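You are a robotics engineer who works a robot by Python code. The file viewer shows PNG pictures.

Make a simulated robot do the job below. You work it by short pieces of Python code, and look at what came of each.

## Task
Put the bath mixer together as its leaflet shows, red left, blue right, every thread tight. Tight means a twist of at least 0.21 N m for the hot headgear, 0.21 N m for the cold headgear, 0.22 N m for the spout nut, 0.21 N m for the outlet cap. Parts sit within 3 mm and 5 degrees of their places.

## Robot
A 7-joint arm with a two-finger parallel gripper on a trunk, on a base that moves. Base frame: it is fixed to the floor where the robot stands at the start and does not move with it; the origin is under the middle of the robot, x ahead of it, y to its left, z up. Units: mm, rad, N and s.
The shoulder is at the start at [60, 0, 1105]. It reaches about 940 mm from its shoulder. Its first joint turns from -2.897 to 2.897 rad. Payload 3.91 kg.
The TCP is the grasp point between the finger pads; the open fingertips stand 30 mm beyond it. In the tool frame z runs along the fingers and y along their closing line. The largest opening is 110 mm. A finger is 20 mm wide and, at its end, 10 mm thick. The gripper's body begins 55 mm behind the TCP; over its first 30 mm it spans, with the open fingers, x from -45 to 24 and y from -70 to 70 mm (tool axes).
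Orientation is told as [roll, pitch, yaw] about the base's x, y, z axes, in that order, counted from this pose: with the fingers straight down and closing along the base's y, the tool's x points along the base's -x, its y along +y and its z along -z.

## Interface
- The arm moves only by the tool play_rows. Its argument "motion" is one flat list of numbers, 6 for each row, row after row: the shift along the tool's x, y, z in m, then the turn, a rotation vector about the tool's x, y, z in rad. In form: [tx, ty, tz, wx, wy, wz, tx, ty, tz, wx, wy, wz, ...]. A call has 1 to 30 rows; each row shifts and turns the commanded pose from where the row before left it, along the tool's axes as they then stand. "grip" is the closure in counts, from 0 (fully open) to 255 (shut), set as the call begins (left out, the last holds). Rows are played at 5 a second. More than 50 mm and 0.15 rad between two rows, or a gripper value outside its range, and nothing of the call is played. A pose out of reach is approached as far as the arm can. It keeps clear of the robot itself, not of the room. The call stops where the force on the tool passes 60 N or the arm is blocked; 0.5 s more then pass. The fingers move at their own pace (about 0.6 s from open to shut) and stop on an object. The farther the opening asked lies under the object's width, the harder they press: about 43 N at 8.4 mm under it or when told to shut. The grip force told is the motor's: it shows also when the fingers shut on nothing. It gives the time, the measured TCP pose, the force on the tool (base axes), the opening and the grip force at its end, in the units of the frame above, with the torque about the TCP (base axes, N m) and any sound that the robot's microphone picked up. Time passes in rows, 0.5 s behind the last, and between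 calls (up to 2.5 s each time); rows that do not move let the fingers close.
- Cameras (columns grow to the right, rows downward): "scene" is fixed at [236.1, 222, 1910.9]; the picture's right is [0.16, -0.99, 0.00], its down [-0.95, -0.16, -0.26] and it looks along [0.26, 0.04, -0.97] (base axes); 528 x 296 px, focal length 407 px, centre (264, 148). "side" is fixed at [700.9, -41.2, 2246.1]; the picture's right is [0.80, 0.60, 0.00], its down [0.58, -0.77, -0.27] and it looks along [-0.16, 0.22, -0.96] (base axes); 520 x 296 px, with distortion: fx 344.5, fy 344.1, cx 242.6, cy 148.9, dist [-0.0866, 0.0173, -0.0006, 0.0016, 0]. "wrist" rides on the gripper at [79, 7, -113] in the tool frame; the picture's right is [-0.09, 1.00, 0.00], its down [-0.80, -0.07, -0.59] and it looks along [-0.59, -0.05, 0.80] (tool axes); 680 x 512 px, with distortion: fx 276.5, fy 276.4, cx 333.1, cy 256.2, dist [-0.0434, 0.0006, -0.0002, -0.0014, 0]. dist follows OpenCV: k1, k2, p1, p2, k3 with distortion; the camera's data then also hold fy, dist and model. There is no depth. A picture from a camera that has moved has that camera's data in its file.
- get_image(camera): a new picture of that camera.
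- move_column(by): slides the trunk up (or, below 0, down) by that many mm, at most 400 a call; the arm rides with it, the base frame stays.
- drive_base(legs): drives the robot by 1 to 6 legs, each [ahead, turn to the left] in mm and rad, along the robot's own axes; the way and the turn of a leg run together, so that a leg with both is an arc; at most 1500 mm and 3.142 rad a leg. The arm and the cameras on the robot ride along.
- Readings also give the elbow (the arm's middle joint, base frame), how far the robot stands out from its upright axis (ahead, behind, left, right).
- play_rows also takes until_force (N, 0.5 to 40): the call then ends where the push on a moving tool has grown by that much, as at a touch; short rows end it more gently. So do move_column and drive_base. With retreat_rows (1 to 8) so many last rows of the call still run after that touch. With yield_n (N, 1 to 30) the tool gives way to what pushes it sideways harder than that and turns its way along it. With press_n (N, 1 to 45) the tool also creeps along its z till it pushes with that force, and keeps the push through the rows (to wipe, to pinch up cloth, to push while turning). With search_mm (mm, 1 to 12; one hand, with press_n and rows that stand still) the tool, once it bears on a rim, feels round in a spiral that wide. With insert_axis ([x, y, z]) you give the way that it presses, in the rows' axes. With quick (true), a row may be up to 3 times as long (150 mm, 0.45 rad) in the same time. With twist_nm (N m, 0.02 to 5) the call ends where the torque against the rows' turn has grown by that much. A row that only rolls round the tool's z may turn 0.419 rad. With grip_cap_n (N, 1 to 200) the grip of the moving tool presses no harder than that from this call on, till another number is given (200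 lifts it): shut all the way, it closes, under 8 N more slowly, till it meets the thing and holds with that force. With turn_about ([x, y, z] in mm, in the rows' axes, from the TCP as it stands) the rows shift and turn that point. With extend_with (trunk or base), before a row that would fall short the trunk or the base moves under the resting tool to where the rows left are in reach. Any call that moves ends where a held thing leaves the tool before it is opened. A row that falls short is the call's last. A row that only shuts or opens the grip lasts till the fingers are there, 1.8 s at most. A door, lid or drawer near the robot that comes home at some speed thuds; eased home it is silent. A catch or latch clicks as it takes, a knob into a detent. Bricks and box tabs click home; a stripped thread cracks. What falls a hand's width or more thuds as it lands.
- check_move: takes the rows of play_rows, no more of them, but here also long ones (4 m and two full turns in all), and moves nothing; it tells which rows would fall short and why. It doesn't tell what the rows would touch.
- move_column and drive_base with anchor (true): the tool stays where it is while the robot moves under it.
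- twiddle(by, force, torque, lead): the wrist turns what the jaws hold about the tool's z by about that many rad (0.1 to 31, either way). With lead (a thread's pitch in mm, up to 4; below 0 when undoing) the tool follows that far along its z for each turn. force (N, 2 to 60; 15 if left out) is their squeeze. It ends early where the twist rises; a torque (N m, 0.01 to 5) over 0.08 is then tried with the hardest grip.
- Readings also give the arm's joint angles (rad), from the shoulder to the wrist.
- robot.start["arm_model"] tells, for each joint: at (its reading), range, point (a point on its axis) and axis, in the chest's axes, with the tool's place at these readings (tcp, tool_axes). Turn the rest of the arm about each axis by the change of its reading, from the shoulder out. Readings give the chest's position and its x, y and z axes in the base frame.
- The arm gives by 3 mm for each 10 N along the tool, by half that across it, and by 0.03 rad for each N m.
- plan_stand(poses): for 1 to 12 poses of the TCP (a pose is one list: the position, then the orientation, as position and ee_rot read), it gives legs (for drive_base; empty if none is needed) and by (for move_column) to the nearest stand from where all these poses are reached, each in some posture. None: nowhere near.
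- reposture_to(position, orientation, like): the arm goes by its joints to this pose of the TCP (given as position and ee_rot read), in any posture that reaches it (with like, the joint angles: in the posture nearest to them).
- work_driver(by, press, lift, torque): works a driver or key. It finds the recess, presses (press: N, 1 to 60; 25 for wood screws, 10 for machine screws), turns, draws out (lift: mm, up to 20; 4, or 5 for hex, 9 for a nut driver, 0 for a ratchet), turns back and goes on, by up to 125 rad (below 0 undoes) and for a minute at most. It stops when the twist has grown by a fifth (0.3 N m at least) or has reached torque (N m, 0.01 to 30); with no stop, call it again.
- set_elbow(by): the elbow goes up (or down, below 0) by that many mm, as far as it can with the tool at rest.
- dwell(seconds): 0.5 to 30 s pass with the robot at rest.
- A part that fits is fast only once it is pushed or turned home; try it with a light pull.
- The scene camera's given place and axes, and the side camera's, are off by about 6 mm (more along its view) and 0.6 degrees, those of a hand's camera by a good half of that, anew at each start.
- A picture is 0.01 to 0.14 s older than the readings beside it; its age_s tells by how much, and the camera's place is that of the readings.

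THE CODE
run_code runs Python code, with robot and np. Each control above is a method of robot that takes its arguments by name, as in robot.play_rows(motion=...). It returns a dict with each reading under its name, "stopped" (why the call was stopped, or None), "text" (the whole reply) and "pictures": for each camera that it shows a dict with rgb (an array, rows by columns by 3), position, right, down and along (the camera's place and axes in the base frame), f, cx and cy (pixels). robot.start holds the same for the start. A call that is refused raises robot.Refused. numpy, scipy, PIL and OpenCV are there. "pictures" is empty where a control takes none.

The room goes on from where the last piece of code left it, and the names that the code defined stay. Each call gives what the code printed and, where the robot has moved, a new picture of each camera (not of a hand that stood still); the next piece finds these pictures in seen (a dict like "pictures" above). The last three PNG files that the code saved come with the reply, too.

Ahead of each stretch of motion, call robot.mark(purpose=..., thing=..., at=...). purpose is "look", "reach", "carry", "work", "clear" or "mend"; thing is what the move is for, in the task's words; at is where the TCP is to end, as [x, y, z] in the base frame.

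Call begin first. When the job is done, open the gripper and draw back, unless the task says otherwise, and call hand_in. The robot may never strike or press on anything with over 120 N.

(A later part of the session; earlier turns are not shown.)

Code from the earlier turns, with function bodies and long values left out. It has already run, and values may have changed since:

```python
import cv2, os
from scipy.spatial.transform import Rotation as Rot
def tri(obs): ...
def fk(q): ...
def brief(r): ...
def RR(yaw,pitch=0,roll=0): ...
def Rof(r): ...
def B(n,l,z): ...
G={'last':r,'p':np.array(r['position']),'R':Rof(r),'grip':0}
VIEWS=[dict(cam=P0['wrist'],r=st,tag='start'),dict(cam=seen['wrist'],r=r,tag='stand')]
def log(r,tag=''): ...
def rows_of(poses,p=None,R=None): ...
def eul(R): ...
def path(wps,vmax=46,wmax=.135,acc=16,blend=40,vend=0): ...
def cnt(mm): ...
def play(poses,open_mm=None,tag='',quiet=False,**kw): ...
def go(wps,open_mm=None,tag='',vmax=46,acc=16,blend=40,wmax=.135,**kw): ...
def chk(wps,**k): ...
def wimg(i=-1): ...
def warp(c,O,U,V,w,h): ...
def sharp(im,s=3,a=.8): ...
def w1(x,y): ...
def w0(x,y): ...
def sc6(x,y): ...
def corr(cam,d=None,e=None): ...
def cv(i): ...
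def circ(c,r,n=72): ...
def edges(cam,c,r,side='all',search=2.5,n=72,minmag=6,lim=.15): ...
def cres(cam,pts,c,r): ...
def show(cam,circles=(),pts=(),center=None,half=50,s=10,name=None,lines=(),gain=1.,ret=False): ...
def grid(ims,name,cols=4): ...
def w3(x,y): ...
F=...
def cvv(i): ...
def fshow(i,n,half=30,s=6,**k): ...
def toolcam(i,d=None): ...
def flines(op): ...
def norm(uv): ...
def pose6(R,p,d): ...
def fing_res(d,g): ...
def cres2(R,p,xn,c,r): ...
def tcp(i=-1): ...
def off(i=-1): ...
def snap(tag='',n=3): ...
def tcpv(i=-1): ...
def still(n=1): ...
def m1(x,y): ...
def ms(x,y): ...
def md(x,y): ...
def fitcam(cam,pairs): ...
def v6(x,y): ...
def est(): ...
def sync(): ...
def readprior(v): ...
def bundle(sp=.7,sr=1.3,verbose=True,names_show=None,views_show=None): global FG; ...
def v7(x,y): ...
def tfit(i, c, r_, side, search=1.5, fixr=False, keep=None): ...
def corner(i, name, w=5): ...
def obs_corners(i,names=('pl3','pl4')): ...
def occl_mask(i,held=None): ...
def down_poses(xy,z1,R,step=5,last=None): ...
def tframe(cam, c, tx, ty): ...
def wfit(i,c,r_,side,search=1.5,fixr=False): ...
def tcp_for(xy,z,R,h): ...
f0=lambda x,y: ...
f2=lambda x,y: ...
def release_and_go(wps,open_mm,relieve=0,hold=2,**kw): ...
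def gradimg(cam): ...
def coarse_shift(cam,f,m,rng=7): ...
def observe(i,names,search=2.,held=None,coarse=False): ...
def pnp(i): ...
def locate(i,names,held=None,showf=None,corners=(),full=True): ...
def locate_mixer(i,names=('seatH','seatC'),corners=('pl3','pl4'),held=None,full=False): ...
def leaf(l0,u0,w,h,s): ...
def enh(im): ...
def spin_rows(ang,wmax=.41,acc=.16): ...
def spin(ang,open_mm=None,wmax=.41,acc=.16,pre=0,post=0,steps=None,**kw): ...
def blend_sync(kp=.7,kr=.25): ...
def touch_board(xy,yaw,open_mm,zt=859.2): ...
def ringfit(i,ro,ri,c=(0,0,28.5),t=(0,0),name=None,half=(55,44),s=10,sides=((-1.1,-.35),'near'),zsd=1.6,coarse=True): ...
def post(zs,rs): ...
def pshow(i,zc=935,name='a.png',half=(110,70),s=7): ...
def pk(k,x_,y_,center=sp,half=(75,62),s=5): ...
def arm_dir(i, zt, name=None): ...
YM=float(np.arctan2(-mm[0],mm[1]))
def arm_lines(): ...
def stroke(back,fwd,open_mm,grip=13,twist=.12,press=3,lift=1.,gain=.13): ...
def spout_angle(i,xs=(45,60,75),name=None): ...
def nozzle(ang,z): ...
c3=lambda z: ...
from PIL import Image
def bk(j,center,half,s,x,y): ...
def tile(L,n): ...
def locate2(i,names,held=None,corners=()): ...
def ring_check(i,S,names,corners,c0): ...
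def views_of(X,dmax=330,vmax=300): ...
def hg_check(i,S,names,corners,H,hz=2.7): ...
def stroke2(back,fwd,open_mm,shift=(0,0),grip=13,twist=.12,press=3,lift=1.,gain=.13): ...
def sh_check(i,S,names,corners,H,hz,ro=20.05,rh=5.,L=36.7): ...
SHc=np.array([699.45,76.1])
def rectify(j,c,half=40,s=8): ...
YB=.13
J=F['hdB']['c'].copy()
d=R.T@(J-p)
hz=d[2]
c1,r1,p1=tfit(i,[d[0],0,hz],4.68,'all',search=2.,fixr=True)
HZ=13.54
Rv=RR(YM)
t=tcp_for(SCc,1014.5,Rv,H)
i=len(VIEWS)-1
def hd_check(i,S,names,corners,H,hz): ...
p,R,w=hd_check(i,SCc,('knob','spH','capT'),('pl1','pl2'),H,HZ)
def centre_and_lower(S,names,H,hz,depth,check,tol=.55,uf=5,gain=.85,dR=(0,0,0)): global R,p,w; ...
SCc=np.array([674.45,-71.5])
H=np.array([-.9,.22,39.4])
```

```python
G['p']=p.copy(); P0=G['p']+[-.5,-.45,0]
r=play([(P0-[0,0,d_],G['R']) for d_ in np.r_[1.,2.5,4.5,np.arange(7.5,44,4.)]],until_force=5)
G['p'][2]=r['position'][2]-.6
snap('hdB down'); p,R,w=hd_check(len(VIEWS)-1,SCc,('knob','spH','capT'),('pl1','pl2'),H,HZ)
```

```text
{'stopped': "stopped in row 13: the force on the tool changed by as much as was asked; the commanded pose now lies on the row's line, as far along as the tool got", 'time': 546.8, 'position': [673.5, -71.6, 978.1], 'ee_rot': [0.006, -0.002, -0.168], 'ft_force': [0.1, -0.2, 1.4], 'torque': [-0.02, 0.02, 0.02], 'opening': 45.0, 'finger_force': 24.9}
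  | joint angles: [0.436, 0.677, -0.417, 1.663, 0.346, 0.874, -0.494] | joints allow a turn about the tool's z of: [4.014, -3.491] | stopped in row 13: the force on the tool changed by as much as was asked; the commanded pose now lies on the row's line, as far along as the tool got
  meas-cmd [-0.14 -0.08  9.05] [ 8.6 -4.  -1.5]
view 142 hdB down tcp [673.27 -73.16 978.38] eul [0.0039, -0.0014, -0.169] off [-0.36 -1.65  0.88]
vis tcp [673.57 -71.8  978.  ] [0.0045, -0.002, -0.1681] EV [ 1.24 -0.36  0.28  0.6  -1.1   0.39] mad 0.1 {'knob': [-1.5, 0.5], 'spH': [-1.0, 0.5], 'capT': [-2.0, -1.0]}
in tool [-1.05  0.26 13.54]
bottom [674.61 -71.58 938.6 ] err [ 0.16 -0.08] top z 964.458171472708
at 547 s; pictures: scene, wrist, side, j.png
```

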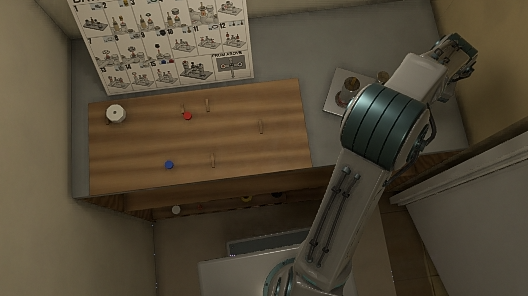

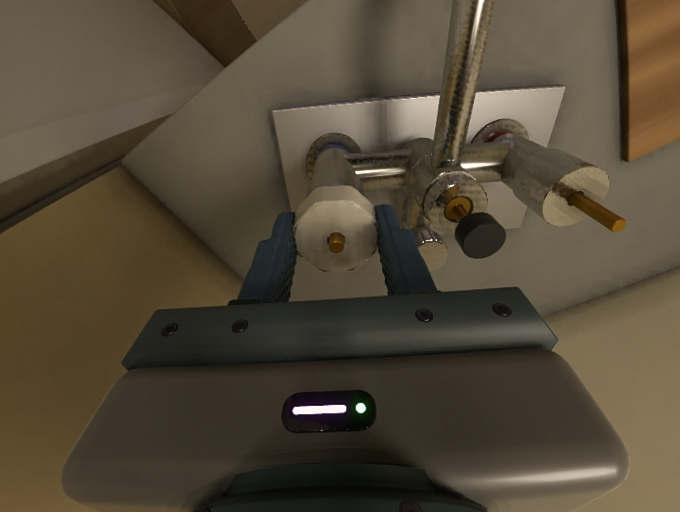

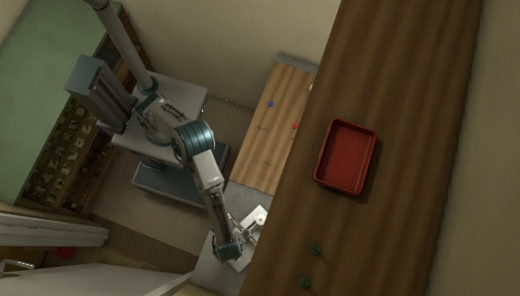

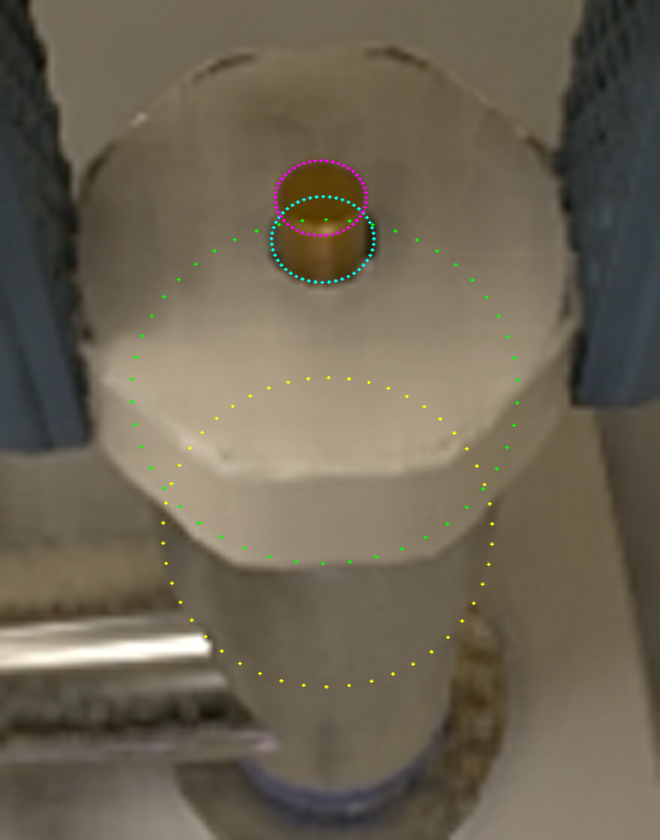

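```python
G['p']=p.copy()
robot.mark(purpose='work',thing='first white handle (press home)',at=[float(SCc[0]),float(SCc[1]),978.])
r=play([(G['p']-[0,0,d_],G['R']) for d_ in (1.5,3,4.5,6,7.5,9)],until_force=16)
print(r['text'])
snap('hdB pressed'); p,R,w=hd_check(len(VIEWS)-1,SCc,('knob','spH','capT'),('pl1','pl2'),H,HZ)
print(tri([(cvv(130),np.array([184.,180.])),(cvv(131),np.array([162.,196.])),(cvv(125),np.array([505,187.])),(cvv(124),np.array([487,172.]))]))
```

```text
{'stopped': "stopped in row 6: the force on the tool changed by as much as was asked; the commanded pose now lies on the row's line, as far along as the tool got", 'time': 548.7, 'position': [673.6, -71.2, 978.0], 'ee_rot': [0.0, 0.0, -0.17], 'ft_force': [-0.9, 0.4, 0.9], 'torque': [0.01, 0.02, 0.03], 'opening': 45.0, 'finger_force': 25.1}
  | joint angles: [0.431, 0.675, -0.419, 1.665, 0.34, 0.871, -0.489] | joints allow a turn about the tool's z of: [4.014, -3.491] | stopped in row 6: the force on the tool changed by as much as was asked; the commanded pose now lies on the row's line, as far along as the tool got
  meas-cmd [0.03 0.6  9.  ] [ 3.  -1.  -3.5]
time: 548.7
position: [673.6, -71.2, 978.0]
ee_rot: [0.0, 0.0, -0.17]
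ft_force: [-0.9, 0.4, 0.9]
torque: [0.01, 0.02, 0.03]
opening: 45.0
finger_force: 25.1
joint angles: [0.431, 0.675, -0.419, 1.665, 0.34, 0.871, -0.489]
elbow: [434.2, 94.5, 1376.1]
joints allow a turn about the tool's z of: [4.014, -3.491]
trunk travel left (down, up): [-552.0, 58.0]
robot x, y, heading: [118.6, 114.5, 0.332]
stands out: [521.0, 257.0, 258.0, 422.0]
chest position: [116.9, 117.5, 1106.2]
chest axes: [[0.9449, 0.3274, 0.0], [-0.3274, 0.9449, 0.0], [0.0001, 0.0, 1.0]]
stopped in row 6: the force on the tool changed by as much as was asked; the commanded pose now lies on the row's line, as far along as the tool got
view 143 hdB pressed tcp [673.58 -71.79 977.45] eul [-0.0002, -0.0031, -0.1695] off [0.01 0.01 8.45]
vis tcp [673.7  -71.4  977.86] [-0.0005, -0.0025, -0.1688] EV [ 0.38  0.34 -0.32 -0.63 -0.18  0.76] mad 0.15 {'knob': [-0.5, -0.5], 'spH': [-0.5, 0.0], 'capT': [-1.0, -1.5]}
in tool [-1.09  0.22 13.54]
bottom [674.71 -71.37 938.46] err [0.26 0.13] top z 964.3219295357202
(array([530.22, 723.93, 816.46]), [array([-2.2,  2.1]), array([-0.3,  2. ]), array([-3.4, -0.7]), array([-1.6, -1.2])])
at 549 s; pictures: scene, wrist, side, j.png
```

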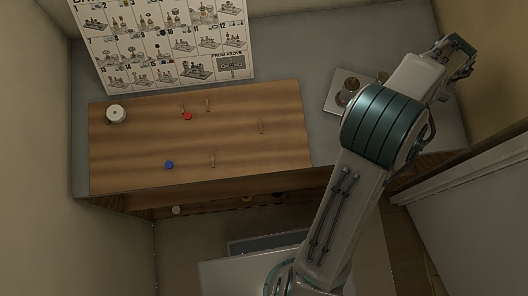

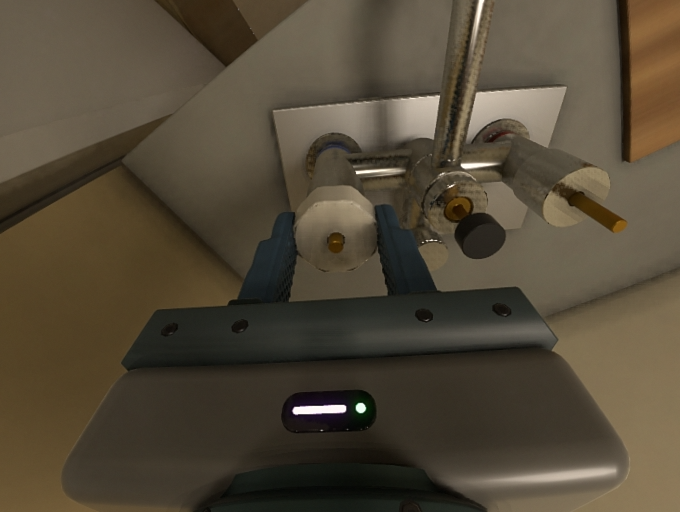

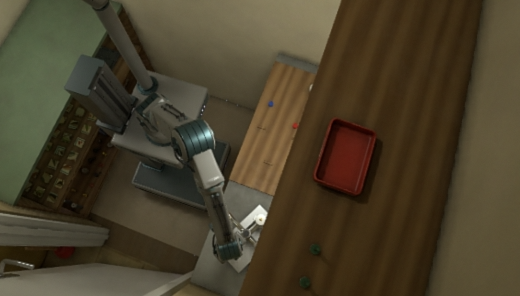

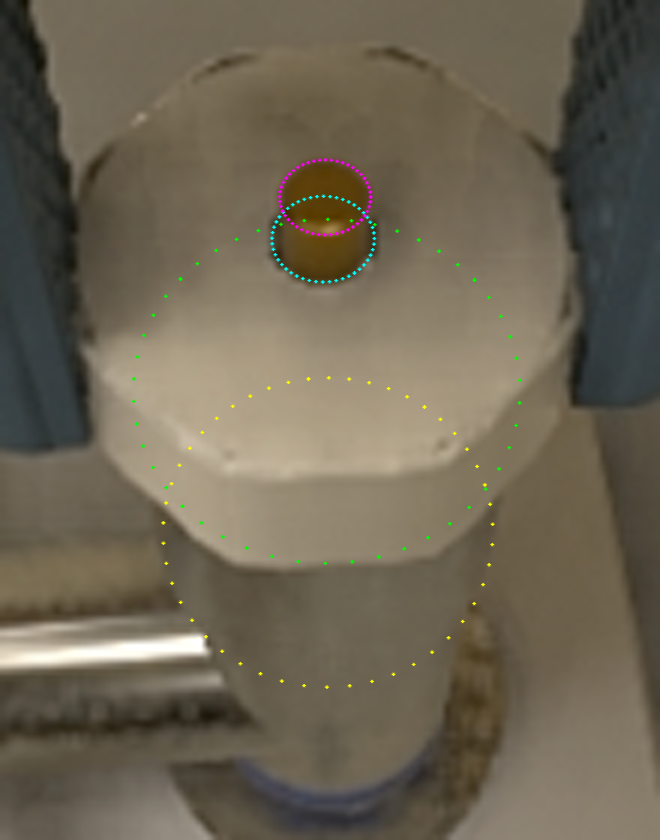

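```python
G['p']=p.copy(); G['R']=RR(YM-.002)
X0=[528,716,833.]
L=[show(cvv(j),center=X0,half=25,s=9,gain=1.3) for j in (131,125,98)]
Image.fromarray(np.hstack(L)).save('/tmp/k.png')
```

```text
at 549 s; pictures: k.png
```

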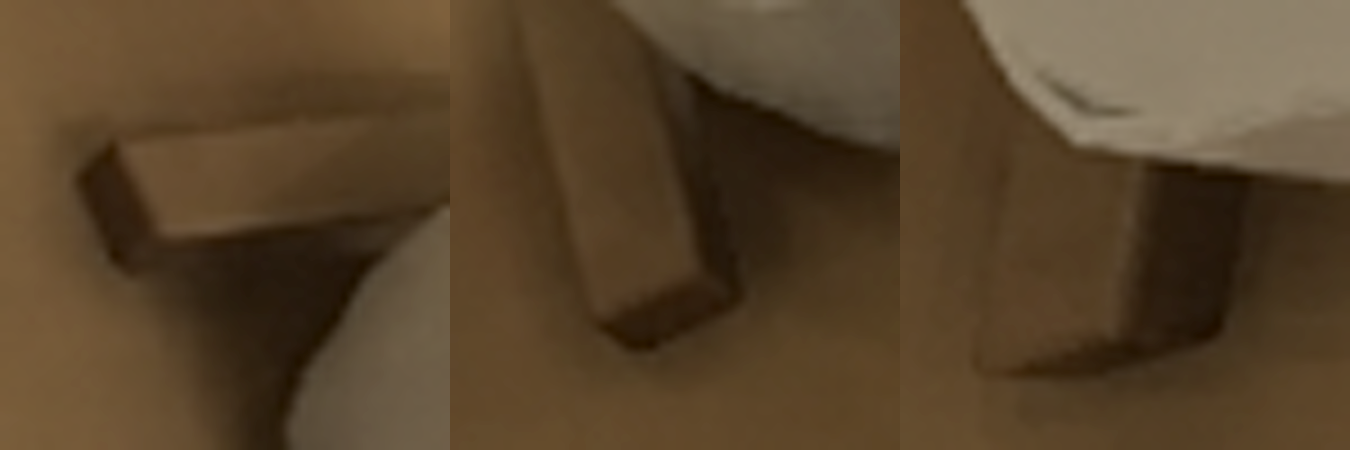

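```python
X=tri([(cvv(j),bk(j,X0,25,9,*q)) for j,q in {131:(162,240),125:(702-450,277),98:(1112-900,335)}.items()]); print(X)
J=F['hdA']['c'].copy(); YB=.175
robot.mark(purpose='reach',thing='second white handle',at=[float(J[0]),float(J[1]),871.])
r=release_and_go([(np.r_[G['p'][:2],1028],YM),(np.r_[660,110,1028],YM),(np.r_[J[:2],965],YB),(np.r_[J[:2],895],YB)],62,hold=2,blend=20)
snap('hdA hover'); i=len(VIEWS)-1
p,R=locate(i,['hdA','red','blue'],showf=['hdA'])
fshow(i,'hdA',half=65,s=7,gain=1.1,name='/tmp/j.png');
```

```text
(array([522.98, 713.11, 833.53]), [array([0.8, 0.2]), array([-0.2,  0.7]), array([0.1, 0. ])])
{'stopped': None, 'time': 554.2, 'position': [551.2, 697.1, 895.8], 'ee_rot': [-0.003, 0.002, 0.18], 'ft_force': [1.1, -0.3, -0.3], 'torque': [0.02, -0.03, 0.0], 'opening': 61.9, 'finger_force': 0.0}
  | joint angles: [-0.738, 1.107, -0.209, 1.011, 0.215, 1.045, 0.689] | joints allow a turn about the tool's z of: [2.618, -4.189]
  meas-cmd [-1.15  2.19  0.8 ] [-3.3  1.4  5. ]
view 144 hdA hover tcp [551.69 696.79 893.39] eul [-0.0019, -0.001, 0.1792] off [-0.66  1.88 -1.61]
vis tcp [551.41 696.35 893.97] [-0.0027, 0.0001, 0.1798] EV [-0.36  0.23 -0.65 -1.04  0.36  1.1 ] mad 0.15 {'hdA': [1.0, 0.5], 'red': [0.5, 0.0]}
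  hdA [552.39 694.99 854.98] [4.66] +- [0.21 0.2  0.36] in tool [-0.73 -1.4  38.99]
at 554 s; pictures: scene, wrist, side, j.png
```

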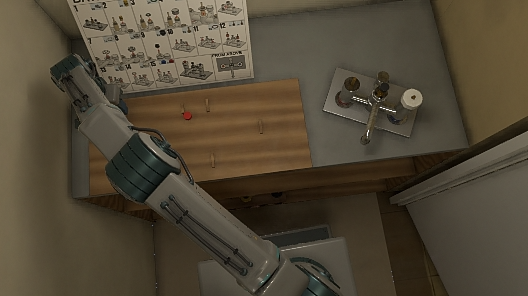

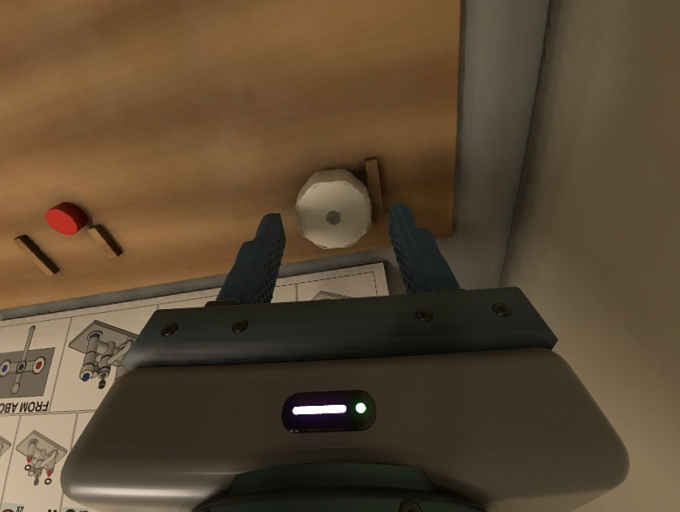

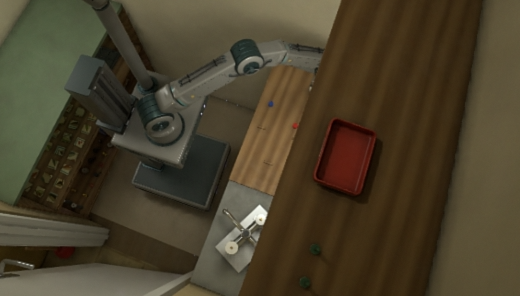

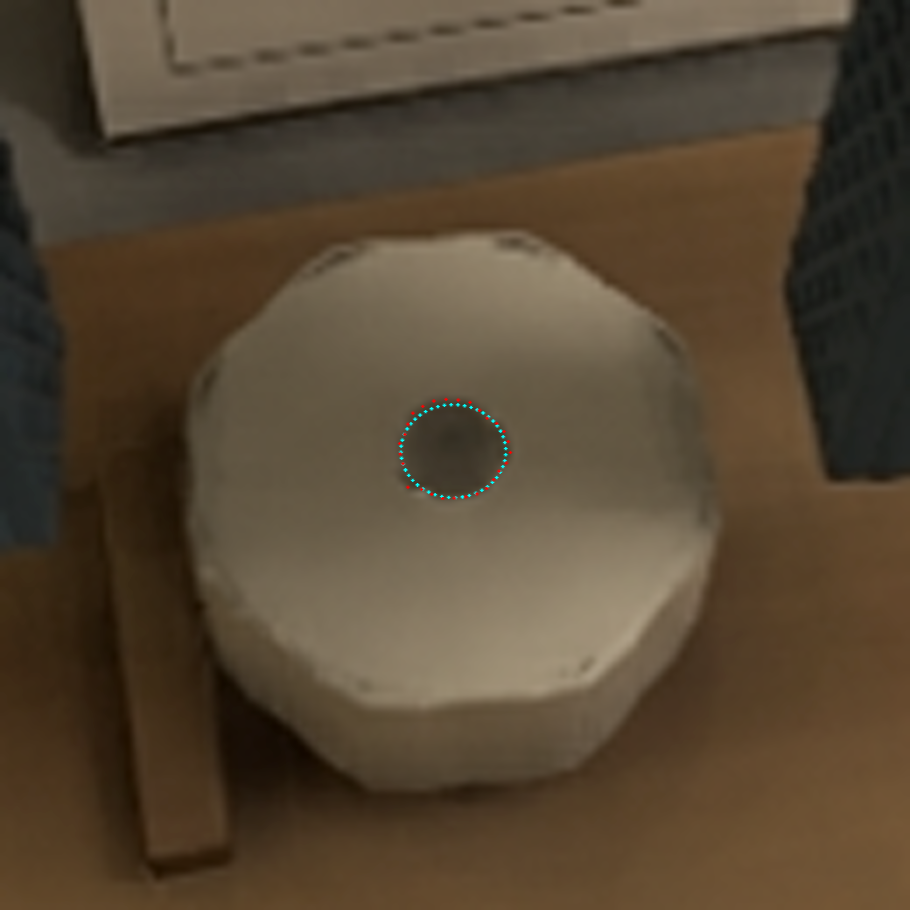

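```python
G['p']=G['p']+.7*(p-G['p'])
J=F['hdA']['c'].copy()
r=go([(np.r_[J[:2],869.5],YB)],open_mm=56,blend=5)
snap('hdA grasp'); i=len(VIEWS)-1
p,R=locate2(i,['hdA','red'])
d=R.T@(J-p); hz=d[2]
if np.linalg.norm(d[:2])<2.2:
    r=robot.play_rows(motion=[0.]*6,grip=255,grip_cap_n=25); log(r); brief(r)
    snap('hdA shut'); i=len(VIEWS)-1
c1,r1,p1=tfit(i,[d[0],0,hz],4.68,'all',search=2.,fixr=True); print(c1)
show(toolcam(i),[(c1,r1),(c1,23.2),(c1+[0,0,21],23.2)],[p1],center=c1,half=70,s=7,gain=1.2,name='/tmp/j.png');
```

```text
{'stopped': None, 'time': 555.1, 'position': [550.7, 696.1, 869.2], 'ee_rot': [-0.003, 0.002, 0.18], 'ft_force': [0.1, 0.3, -1.1], 'torque': [0.01, 0.03, -0.03], 'opening': 55.7, 'finger_force': 0.1}
  | joint angles: [-0.737, 1.14, -0.204, 1.018, 0.216, 1.005, 0.689] | joints allow a turn about the tool's z of: [2.618, -4.189]
  meas-cmd [-1.69  1.11 -0.3 ] [-3.3  1.4  5. ]
view 145 hdA grasp tcp [550.49 694.68 868.39] eul [-0.0032, -0.0008, 0.1784] off [-1.9  -0.31 -1.11]
vis tcp [550.32 695.34 868.61] [-0.0031, 0.0002, 0.179] mad 0.23 in tool [-1.98 -0.67 13.63]
{'stopped': None, 'time': 556.1, 'position': [550.8, 695.8, 868.9], 'ee_rot': [-0.005, 0.002, 0.18], 'ft_force': [-0.2, 0.5, 0.5], 'torque': [-0.02, 0.01, 0.0], 'opening': 44.7, 'finger_force': 24.3}
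  | mean force: [0.02, 0.12, 0.0] | joint angles: [-0.737, 1.14, -0.204, 1.018, 0.216, 1.005, 0.688] | joints allow a turn about the tool's z of: [2.618, -4.189]
view 146 hdA shut tcp [550.57 694.32 868.07] eul [-0.0037, -0.0005, 0.1785] off [-1.82 -0.67 -1.43]
[-2.31  0.21 13.63]
at 556 s; pictures: scene, wrist, side, j.png
```

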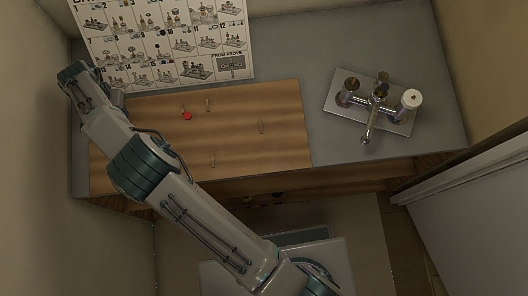

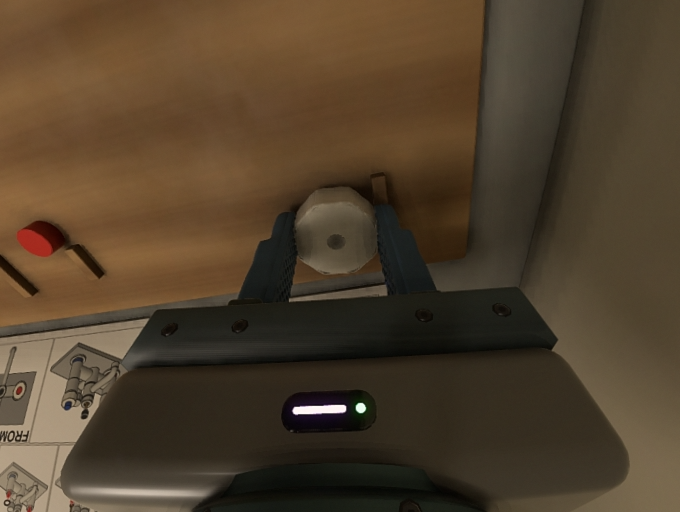

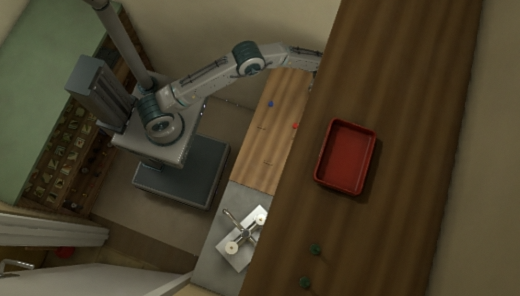

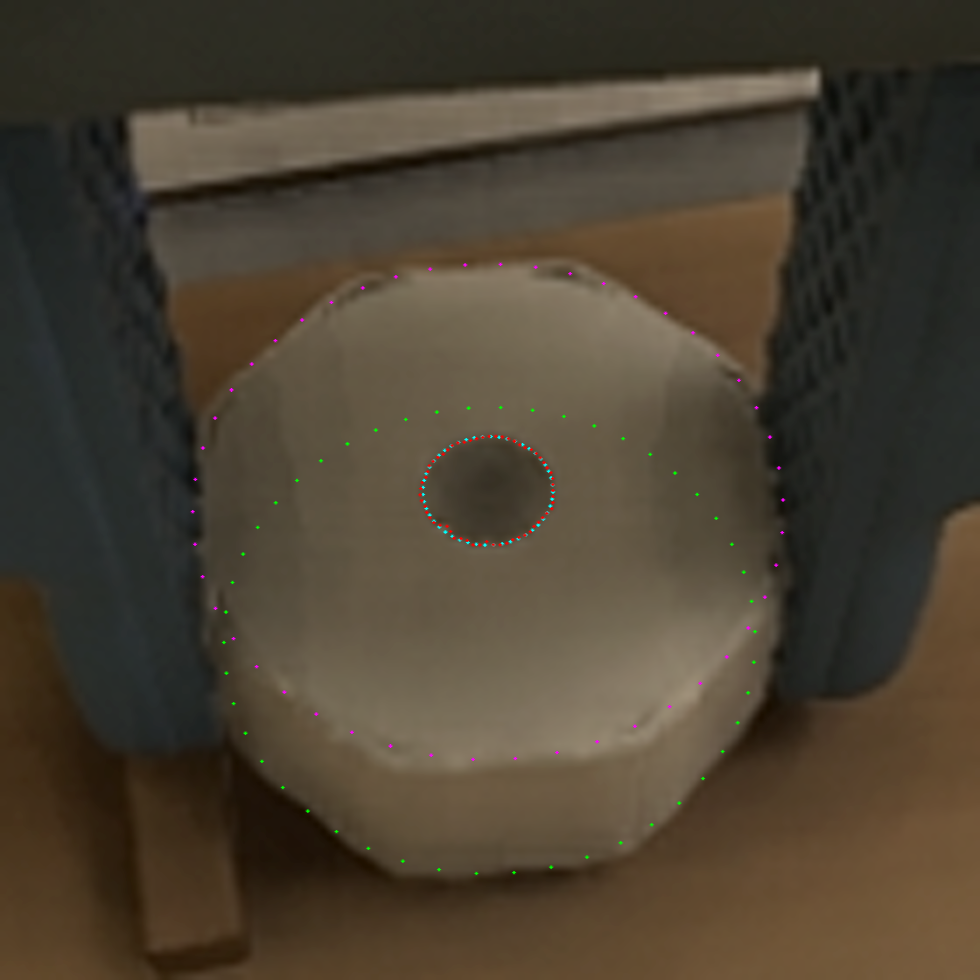

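```python
HZ=13.4; H=np.array([-2.15,.22,39.2])
robot.mark(purpose='carry',thing='second white handle, onto the hot spindle',at=[float(SHc[0]),float(SHc[1]),978.])
Rv=RR(YM); t=tcp_for(SHc,1015,Rv,H)
r=go([(np.r_[G['p'][:2],965],YB),(np.r_[t[:2],1044],YM),(t,YM)],blend=18)
snap('hdA over'); i=len(VIEWS)-1
p,R,w=hd_check(i,SHc,('knob','spC','capT'),('pl1','pl2'),H,HZ)
```

```text
{'stopped': None, 'time': 560.3, 'position': [696.9, 75.6, 1016.0], 'ee_rot': [-0.004, 0.0, -0.162], 'ft_force': [0.6, 0.1, -0.2], 'torque': [0.0, -0.02, 0.0], 'opening': 44.7, 'finger_force': 23.5}
  | joint angles: [0.15, 0.586, -0.414, 1.695, 0.279, 0.918, -0.176] | joints allow a turn about the tool's z of: [3.84, -3.84]
  meas-cmd [-0.39 -0.64  1.  ] [-3.9  0.7  4.5]
view 147 hdA over tcp [ 698.27   74.59 1015.14] eul [-0.0023, -0.0003, -0.1623] off [ 0.98 -1.65  0.14]
vis tcp [ 697.28   74.28 1015.66] [-0.0024, -0.0008, -0.1628] EV [-0.49 -0.48 -0.95  0.53  0.36 -0.35] mad 0.1 {'knob': [1.5, 0.0], 'spC': [1.5, 0.0], 'capT': [0.0, 0.0]}
in tool [-2.18  0.3  13.4 ]
bottom [699.45  74.05 976.46] err [ 0.   -2.05] top z 1002.2624169757694
at 560 s; pictures: scene, wrist, side, j.png
```

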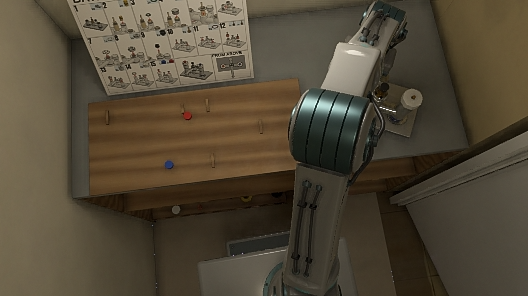

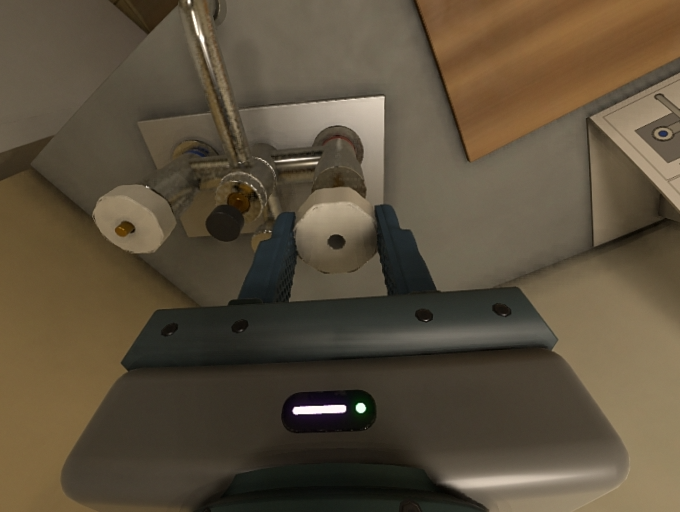

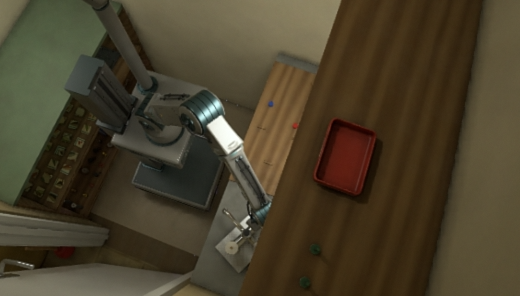

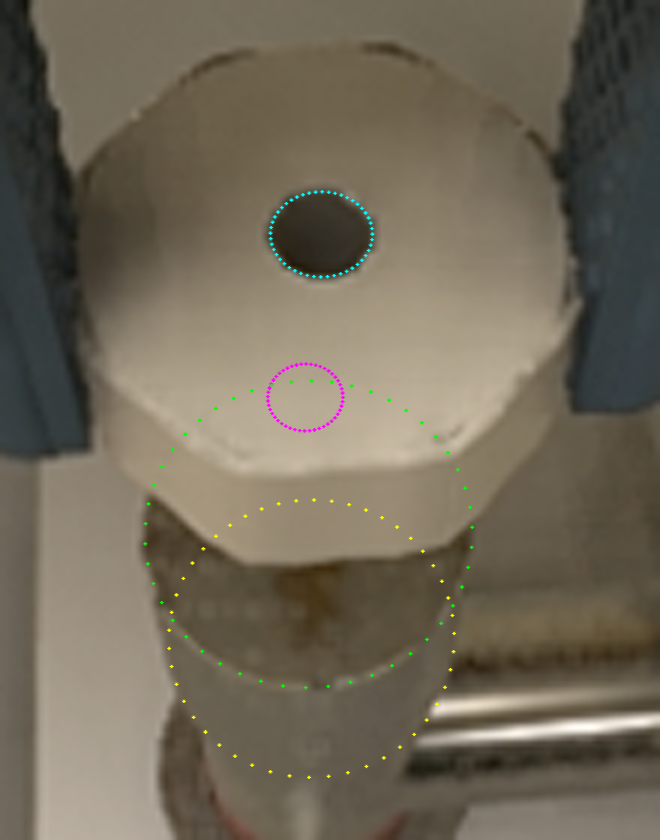

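```python
G['p'][2]=p[2]; P0=G['p']+[-.2,1.0,0]
r=play([(P0-[0,0,d_],G['R']) for d_ in np.r_[1.,2.5,4.,5.5,7.5,np.arange(10.5,47,4.)]],until_force=5)
G['p'][2]=r['position'][2]-.6
snap('hdA down'); p,R,w=hd_check(len(VIEWS)-1,SHc,('knob','spC','capT'),('pl1','pl2'),H,HZ)
```

```text
{'stopped': "stopped in row 15: the force on the tool changed by as much as was asked; the commanded pose now lies on the row's line, as far along as the tool got", 'time': 563.9, 'position': [698.7, 77.0, 977.4], 'ee_rot': [-0.004, 0.0, -0.162], 'ft_force': [-1.6, -0.4, 0.0], 'torque': [0.0, 0.05, -0.03], 'opening': 44.7, 'finger_force': 23.5}
  | joint angles: [0.166, 0.644, -0.386, 1.721, 0.305, 0.838, -0.192] | joints allow a turn about the tool's z of: [3.84, -3.84] | stopped in row 15: the force on the tool changed by as much as was asked; the commanded pose now lies on the row's line, as far along as the tool got
  meas-cmd [ 1.61 -0.24  8.24] [-3.9  0.7  4.5]
view 148 hdA down tcp [697.57  75.29 976.28] eul [-0.0043, -0.0018, -0.1642] off [ 0.48 -1.95 -0.52]
vis tcp [697.7   76.43 977.03] [-0.003, -0.0009, -0.1632] EV [ 0.91  0.46 -0.7  -1.   -1.55  0.16] mad 0.15 {'knob': [-0.5, 0.0], 'spC': [0.0, 0.0], 'capT': [0.0, 0.0]}
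in tool [-2.31  0.14 13.4 ]
bottom [699.87  76.17 937.83] err [0.42 0.07] top z 963.6318679346779
at 564 s; pictures: scene, wrist, side, j.png
```

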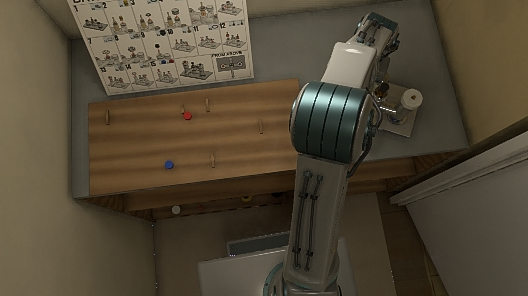

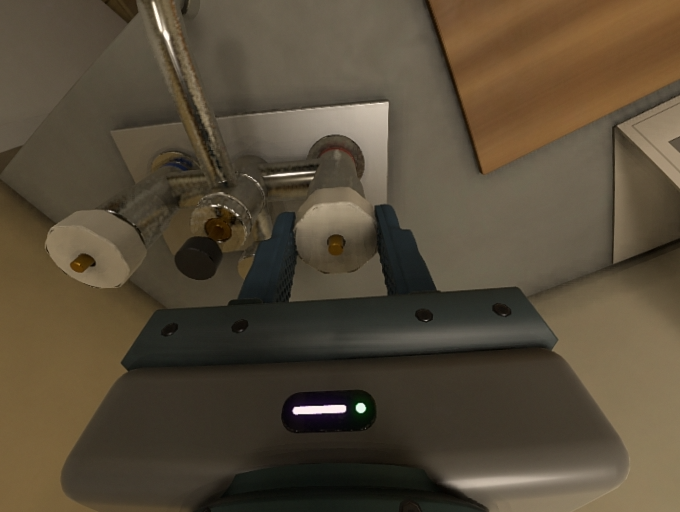

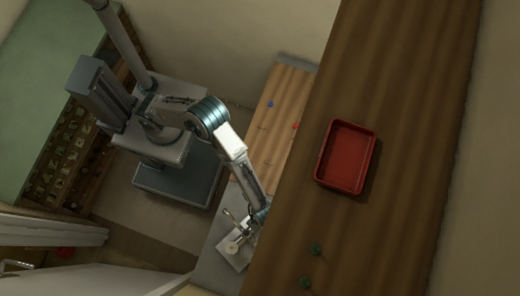

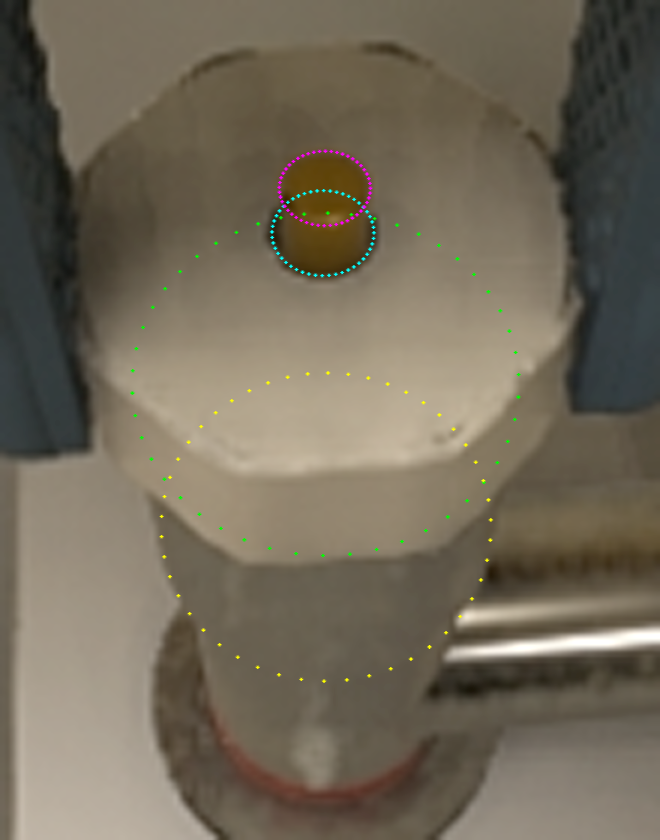

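```python
c=np.r_[F['red']['c'][:2],833.6]
L=[rectify(j,c) for j in (98,137,146,91)]
for im in L:
    cv2.circle(im,(320,320),int(10.6*8),(0,255,0),1)
Image.fromarray(tile(L,2)).save('/tmp/k.png')
L=[show(cvv(j),center=F[n]['c'],half=35,s=6,gain=1.3) for j,n in ((146,'red'),(114,'red'),(75,'red'),(80,'blue'),(76,'blue'),(125,'blue'))]
Image.fromarray(tile(L,3)).save('/tmp/j.png')
print(F['red'],F['blue'])
```

```text
{'c': array([580.81, 500.96, 840.54]), 'r': [np.float64(10.802784318033483)], 'sides': ['all'], 'sd': array([0.14, 0.12, 0.3 ])} {'c': array([436.51, 520.92, 840.53]), 'r': [np.float64(10.604540439092046)], 'sides': ['all'], 'sd': array([0.12, 0.12, 0.29])}
at 564 s; pictures: k.png, j.png
```

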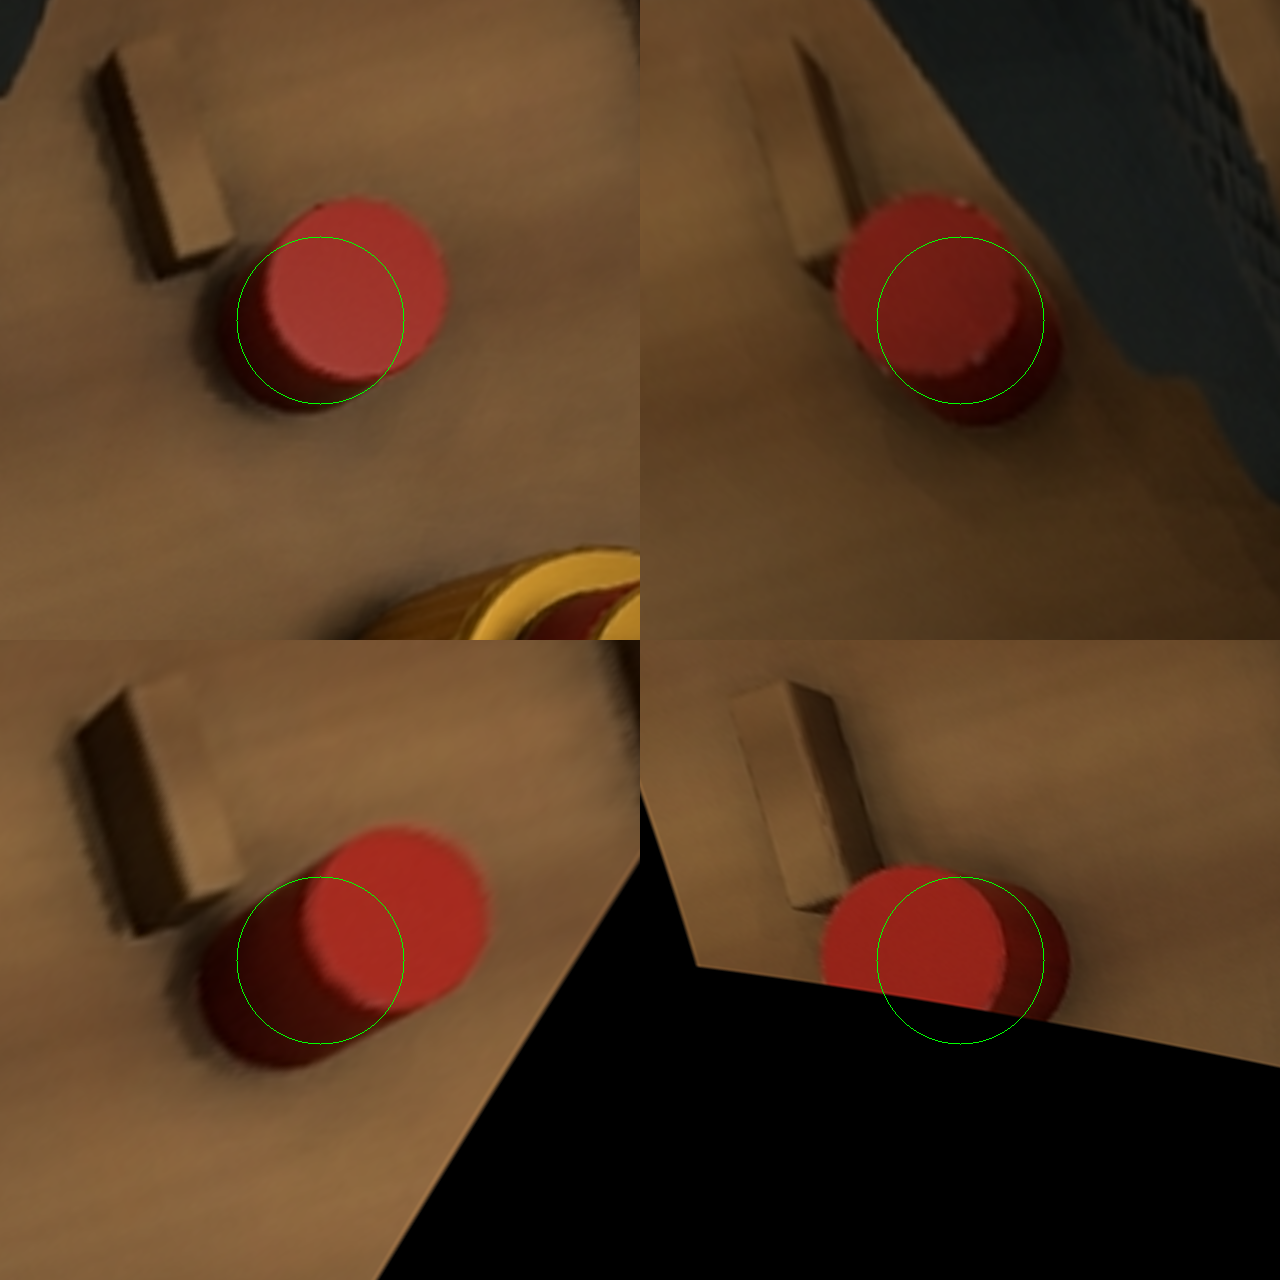

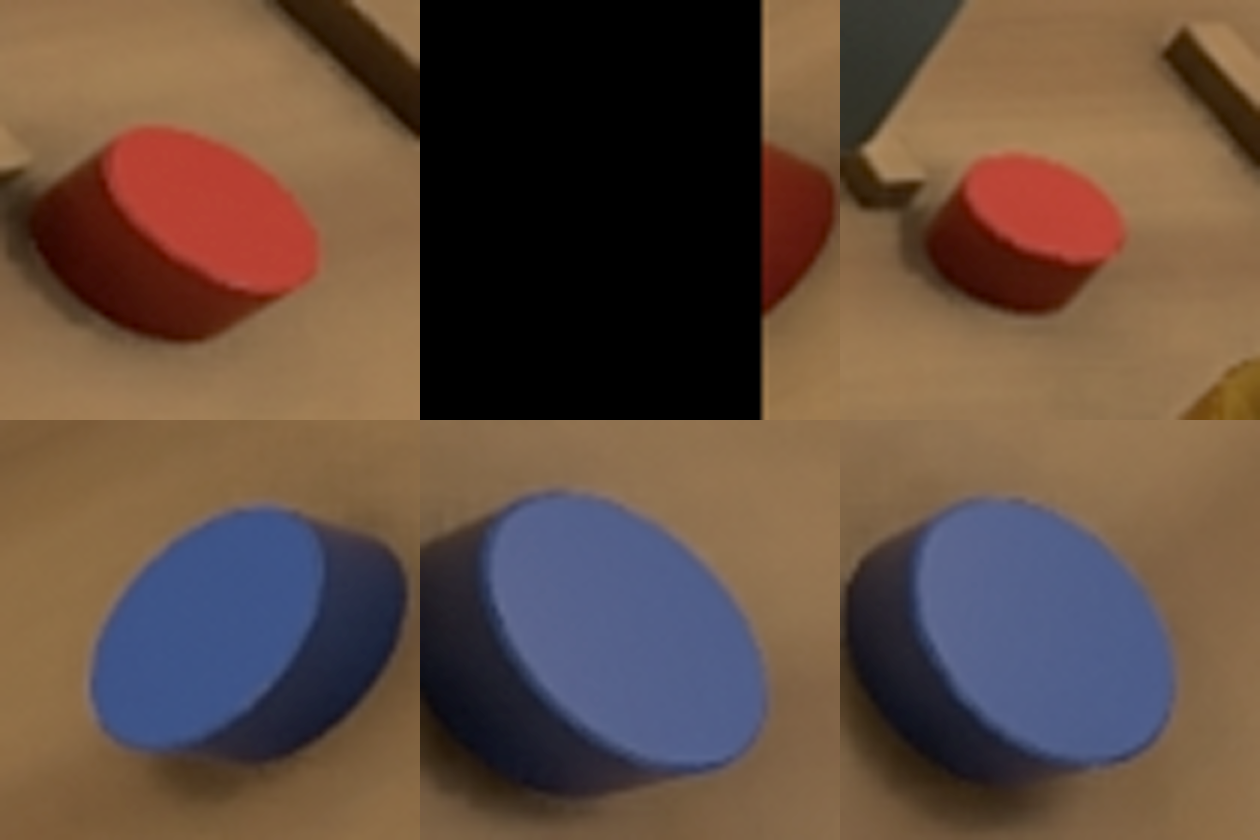

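```python
G['p']=p.copy()
J=F['red']['c'].copy(); YB=.65
robot.mark(purpose='reach',thing='red button',at=[float(J[0]),float(J[1]),862.])
ps_open=56
r=release_and_go([(np.r_[G['p'][:2],1025],YM),(np.r_[J[:2],960],YB),(np.r_[J[:2],884],YB)],54,hold=2,blend=16)
snap('red hover'); i=len(VIEWS)-1
p,R=locate(i,['red','blue'],showf=['red'])
fshow(i,'red',half=50,s=8,gain=1.2,name='/tmp/j.png');
```

```text
{'stopped': None, 'time': 567.9, 'position': [579.6, 499.9, 885.8], 'ee_rot': [0.004, 0.003, 0.645], 'ft_force': [0.3, 0.0, -0.4], 'torque': [-0.02, 0.0, 0.0], 'opening': 53.6, 'finger_force': 0.1}
  | joint angles: [-0.475, 0.81, -0.113, 1.67, 0.14, 0.672, -0.024] | joints allow a turn about the tool's z of: [3.665, -3.84]
  meas-cmd [-1.21 -1.06  1.8 ] [ 1.4  4.8 -5. ]
view 149 red hover tcp [579.48 501.25 885.14] eul [0.0027, 0.0017, 0.6453] off [-1.33  0.29  1.14]
vis tcp [579.46 500.59 885.96] [0.0028, 0.0019, 0.6464] EV [-0.64  0.22 -0.88 -0.21 -0.7   0.8 ] mad 0.19 {'red': [0.0, -0.5], 'blue': [0.0, 0.0]}
  red [580.81 500.94 840.52] [10.81] +- [0.14 0.11 0.3 ] in tool [-1.38 -0.66 45.44]
at 568 s; pictures: scene, wrist, side, j.png
```

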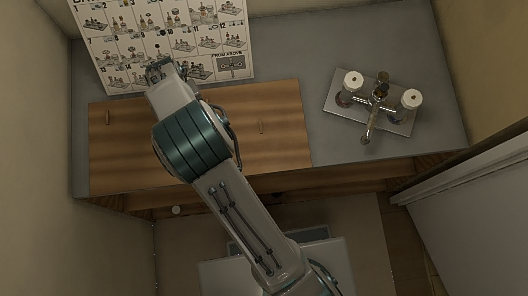

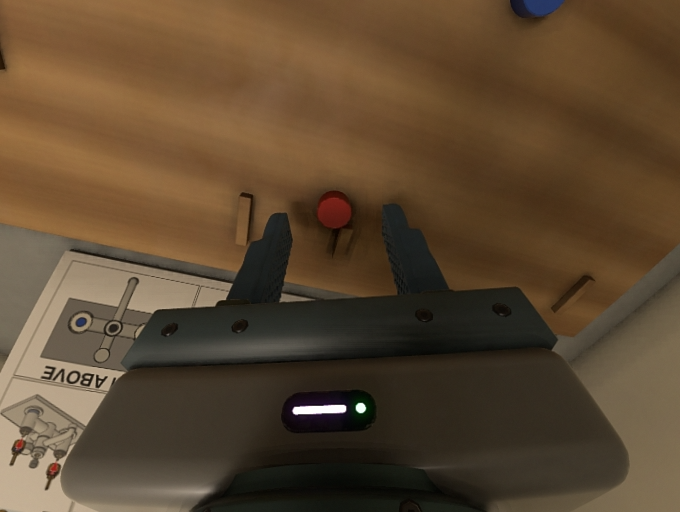

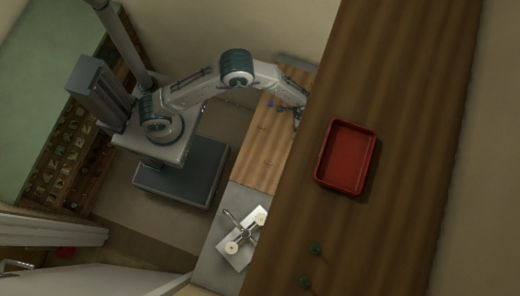

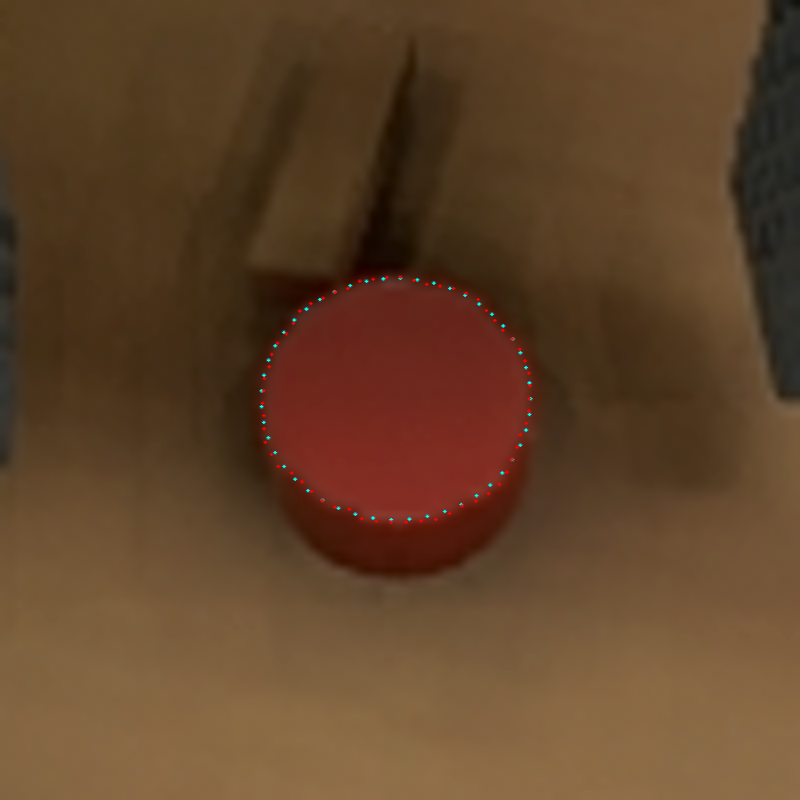

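```python
G['p']=G['p']+.6*(p-G['p'])
J=F['red']['c'].copy()
r=go([(np.r_[J[:2],862.3],YB)],open_mm=32,blend=5)
snap('red grasp'); i=len(VIEWS)-1
p,R=locate2(i,['red','blue'])
d=R.T@(J-p); hz=d[2]
if np.linalg.norm(d[:2])<2.2 and 860<p[2]<864:
    r=robot.play_rows(motion=[0.]*6,grip=255,grip_cap_n=28); log(r); brief(r)
    snap('red shut'); i=len(VIEWS)-1
c1,r1,p1=tfit(i,[d[0],0,hz],10.8,(-1.1,-.35),search=2.,fixr=True); c2,r2,p2=tfit(i,[d[0],0,hz+11.3],10.8,(.35,1.1),search=2.,fixr=True); print(c1,c2)
show(toolcam(i),[(c1,r1),(c2,r2)],[p1,p2],center=c1,half=40,s=10,gain=1.4,name='/tmp/j.png');
```

```text
{'stopped': None, 'time': 568.9, 'position': [580.7, 499.9, 863.0], 'ee_rot': [-0.001, -0.001, 0.652], 'ft_force': [0.5, -0.1, -1.1], 'torque': [-0.01, 0.01, 0.02], 'opening': 31.8, 'finger_force': 0.1}
  | joint angles: [-0.471, 0.853, -0.108, 1.663, 0.138, 0.63, -0.03] | joints allow a turn about the tool's z of: [3.665, -3.84]
  meas-cmd [-0.11 -1.04  0.7 ] [-0.2 -1.4  2. ]
view 150 red grasp tcp [581.77 501.71 863.49] eul [-0.0035, -0.0033, 0.6523] off [0.96 0.77 1.19]
vis tcp [581.39 501.4  863.05] [-0.0026, -0.0026, 0.6523] mad 0.37 in tool [ 0.79  0.05 22.53]
{'stopped': None, 'time': 569.7, 'position': [580.8, 500.3, 862.8], 'ee_rot': [-0.001, -0.001, 0.652], 'ft_force': [0.6, 0.4, 0.3], 'torque': [-0.01, 0.01, 0.03], 'opening': 20.6, 'finger_force': 25.5}
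  | mean force: [-0.2, -0.06, 0.14] | joint angles: [-0.473, 0.855, -0.11, 1.662, 0.138, 0.63, -0.028] | joints allow a turn about the tool's z of: [3.665, -3.84]
view 151 red shut tcp [581.91 502.01 863.28] eul [-0.0042, -0.0031, 0.652] off [1.1  1.07 0.98]
[ 0.42  0.19 22.53] [ 1.    0.24 33.83]
at 570 s; pictures: scene, wrist, side, j.png
```

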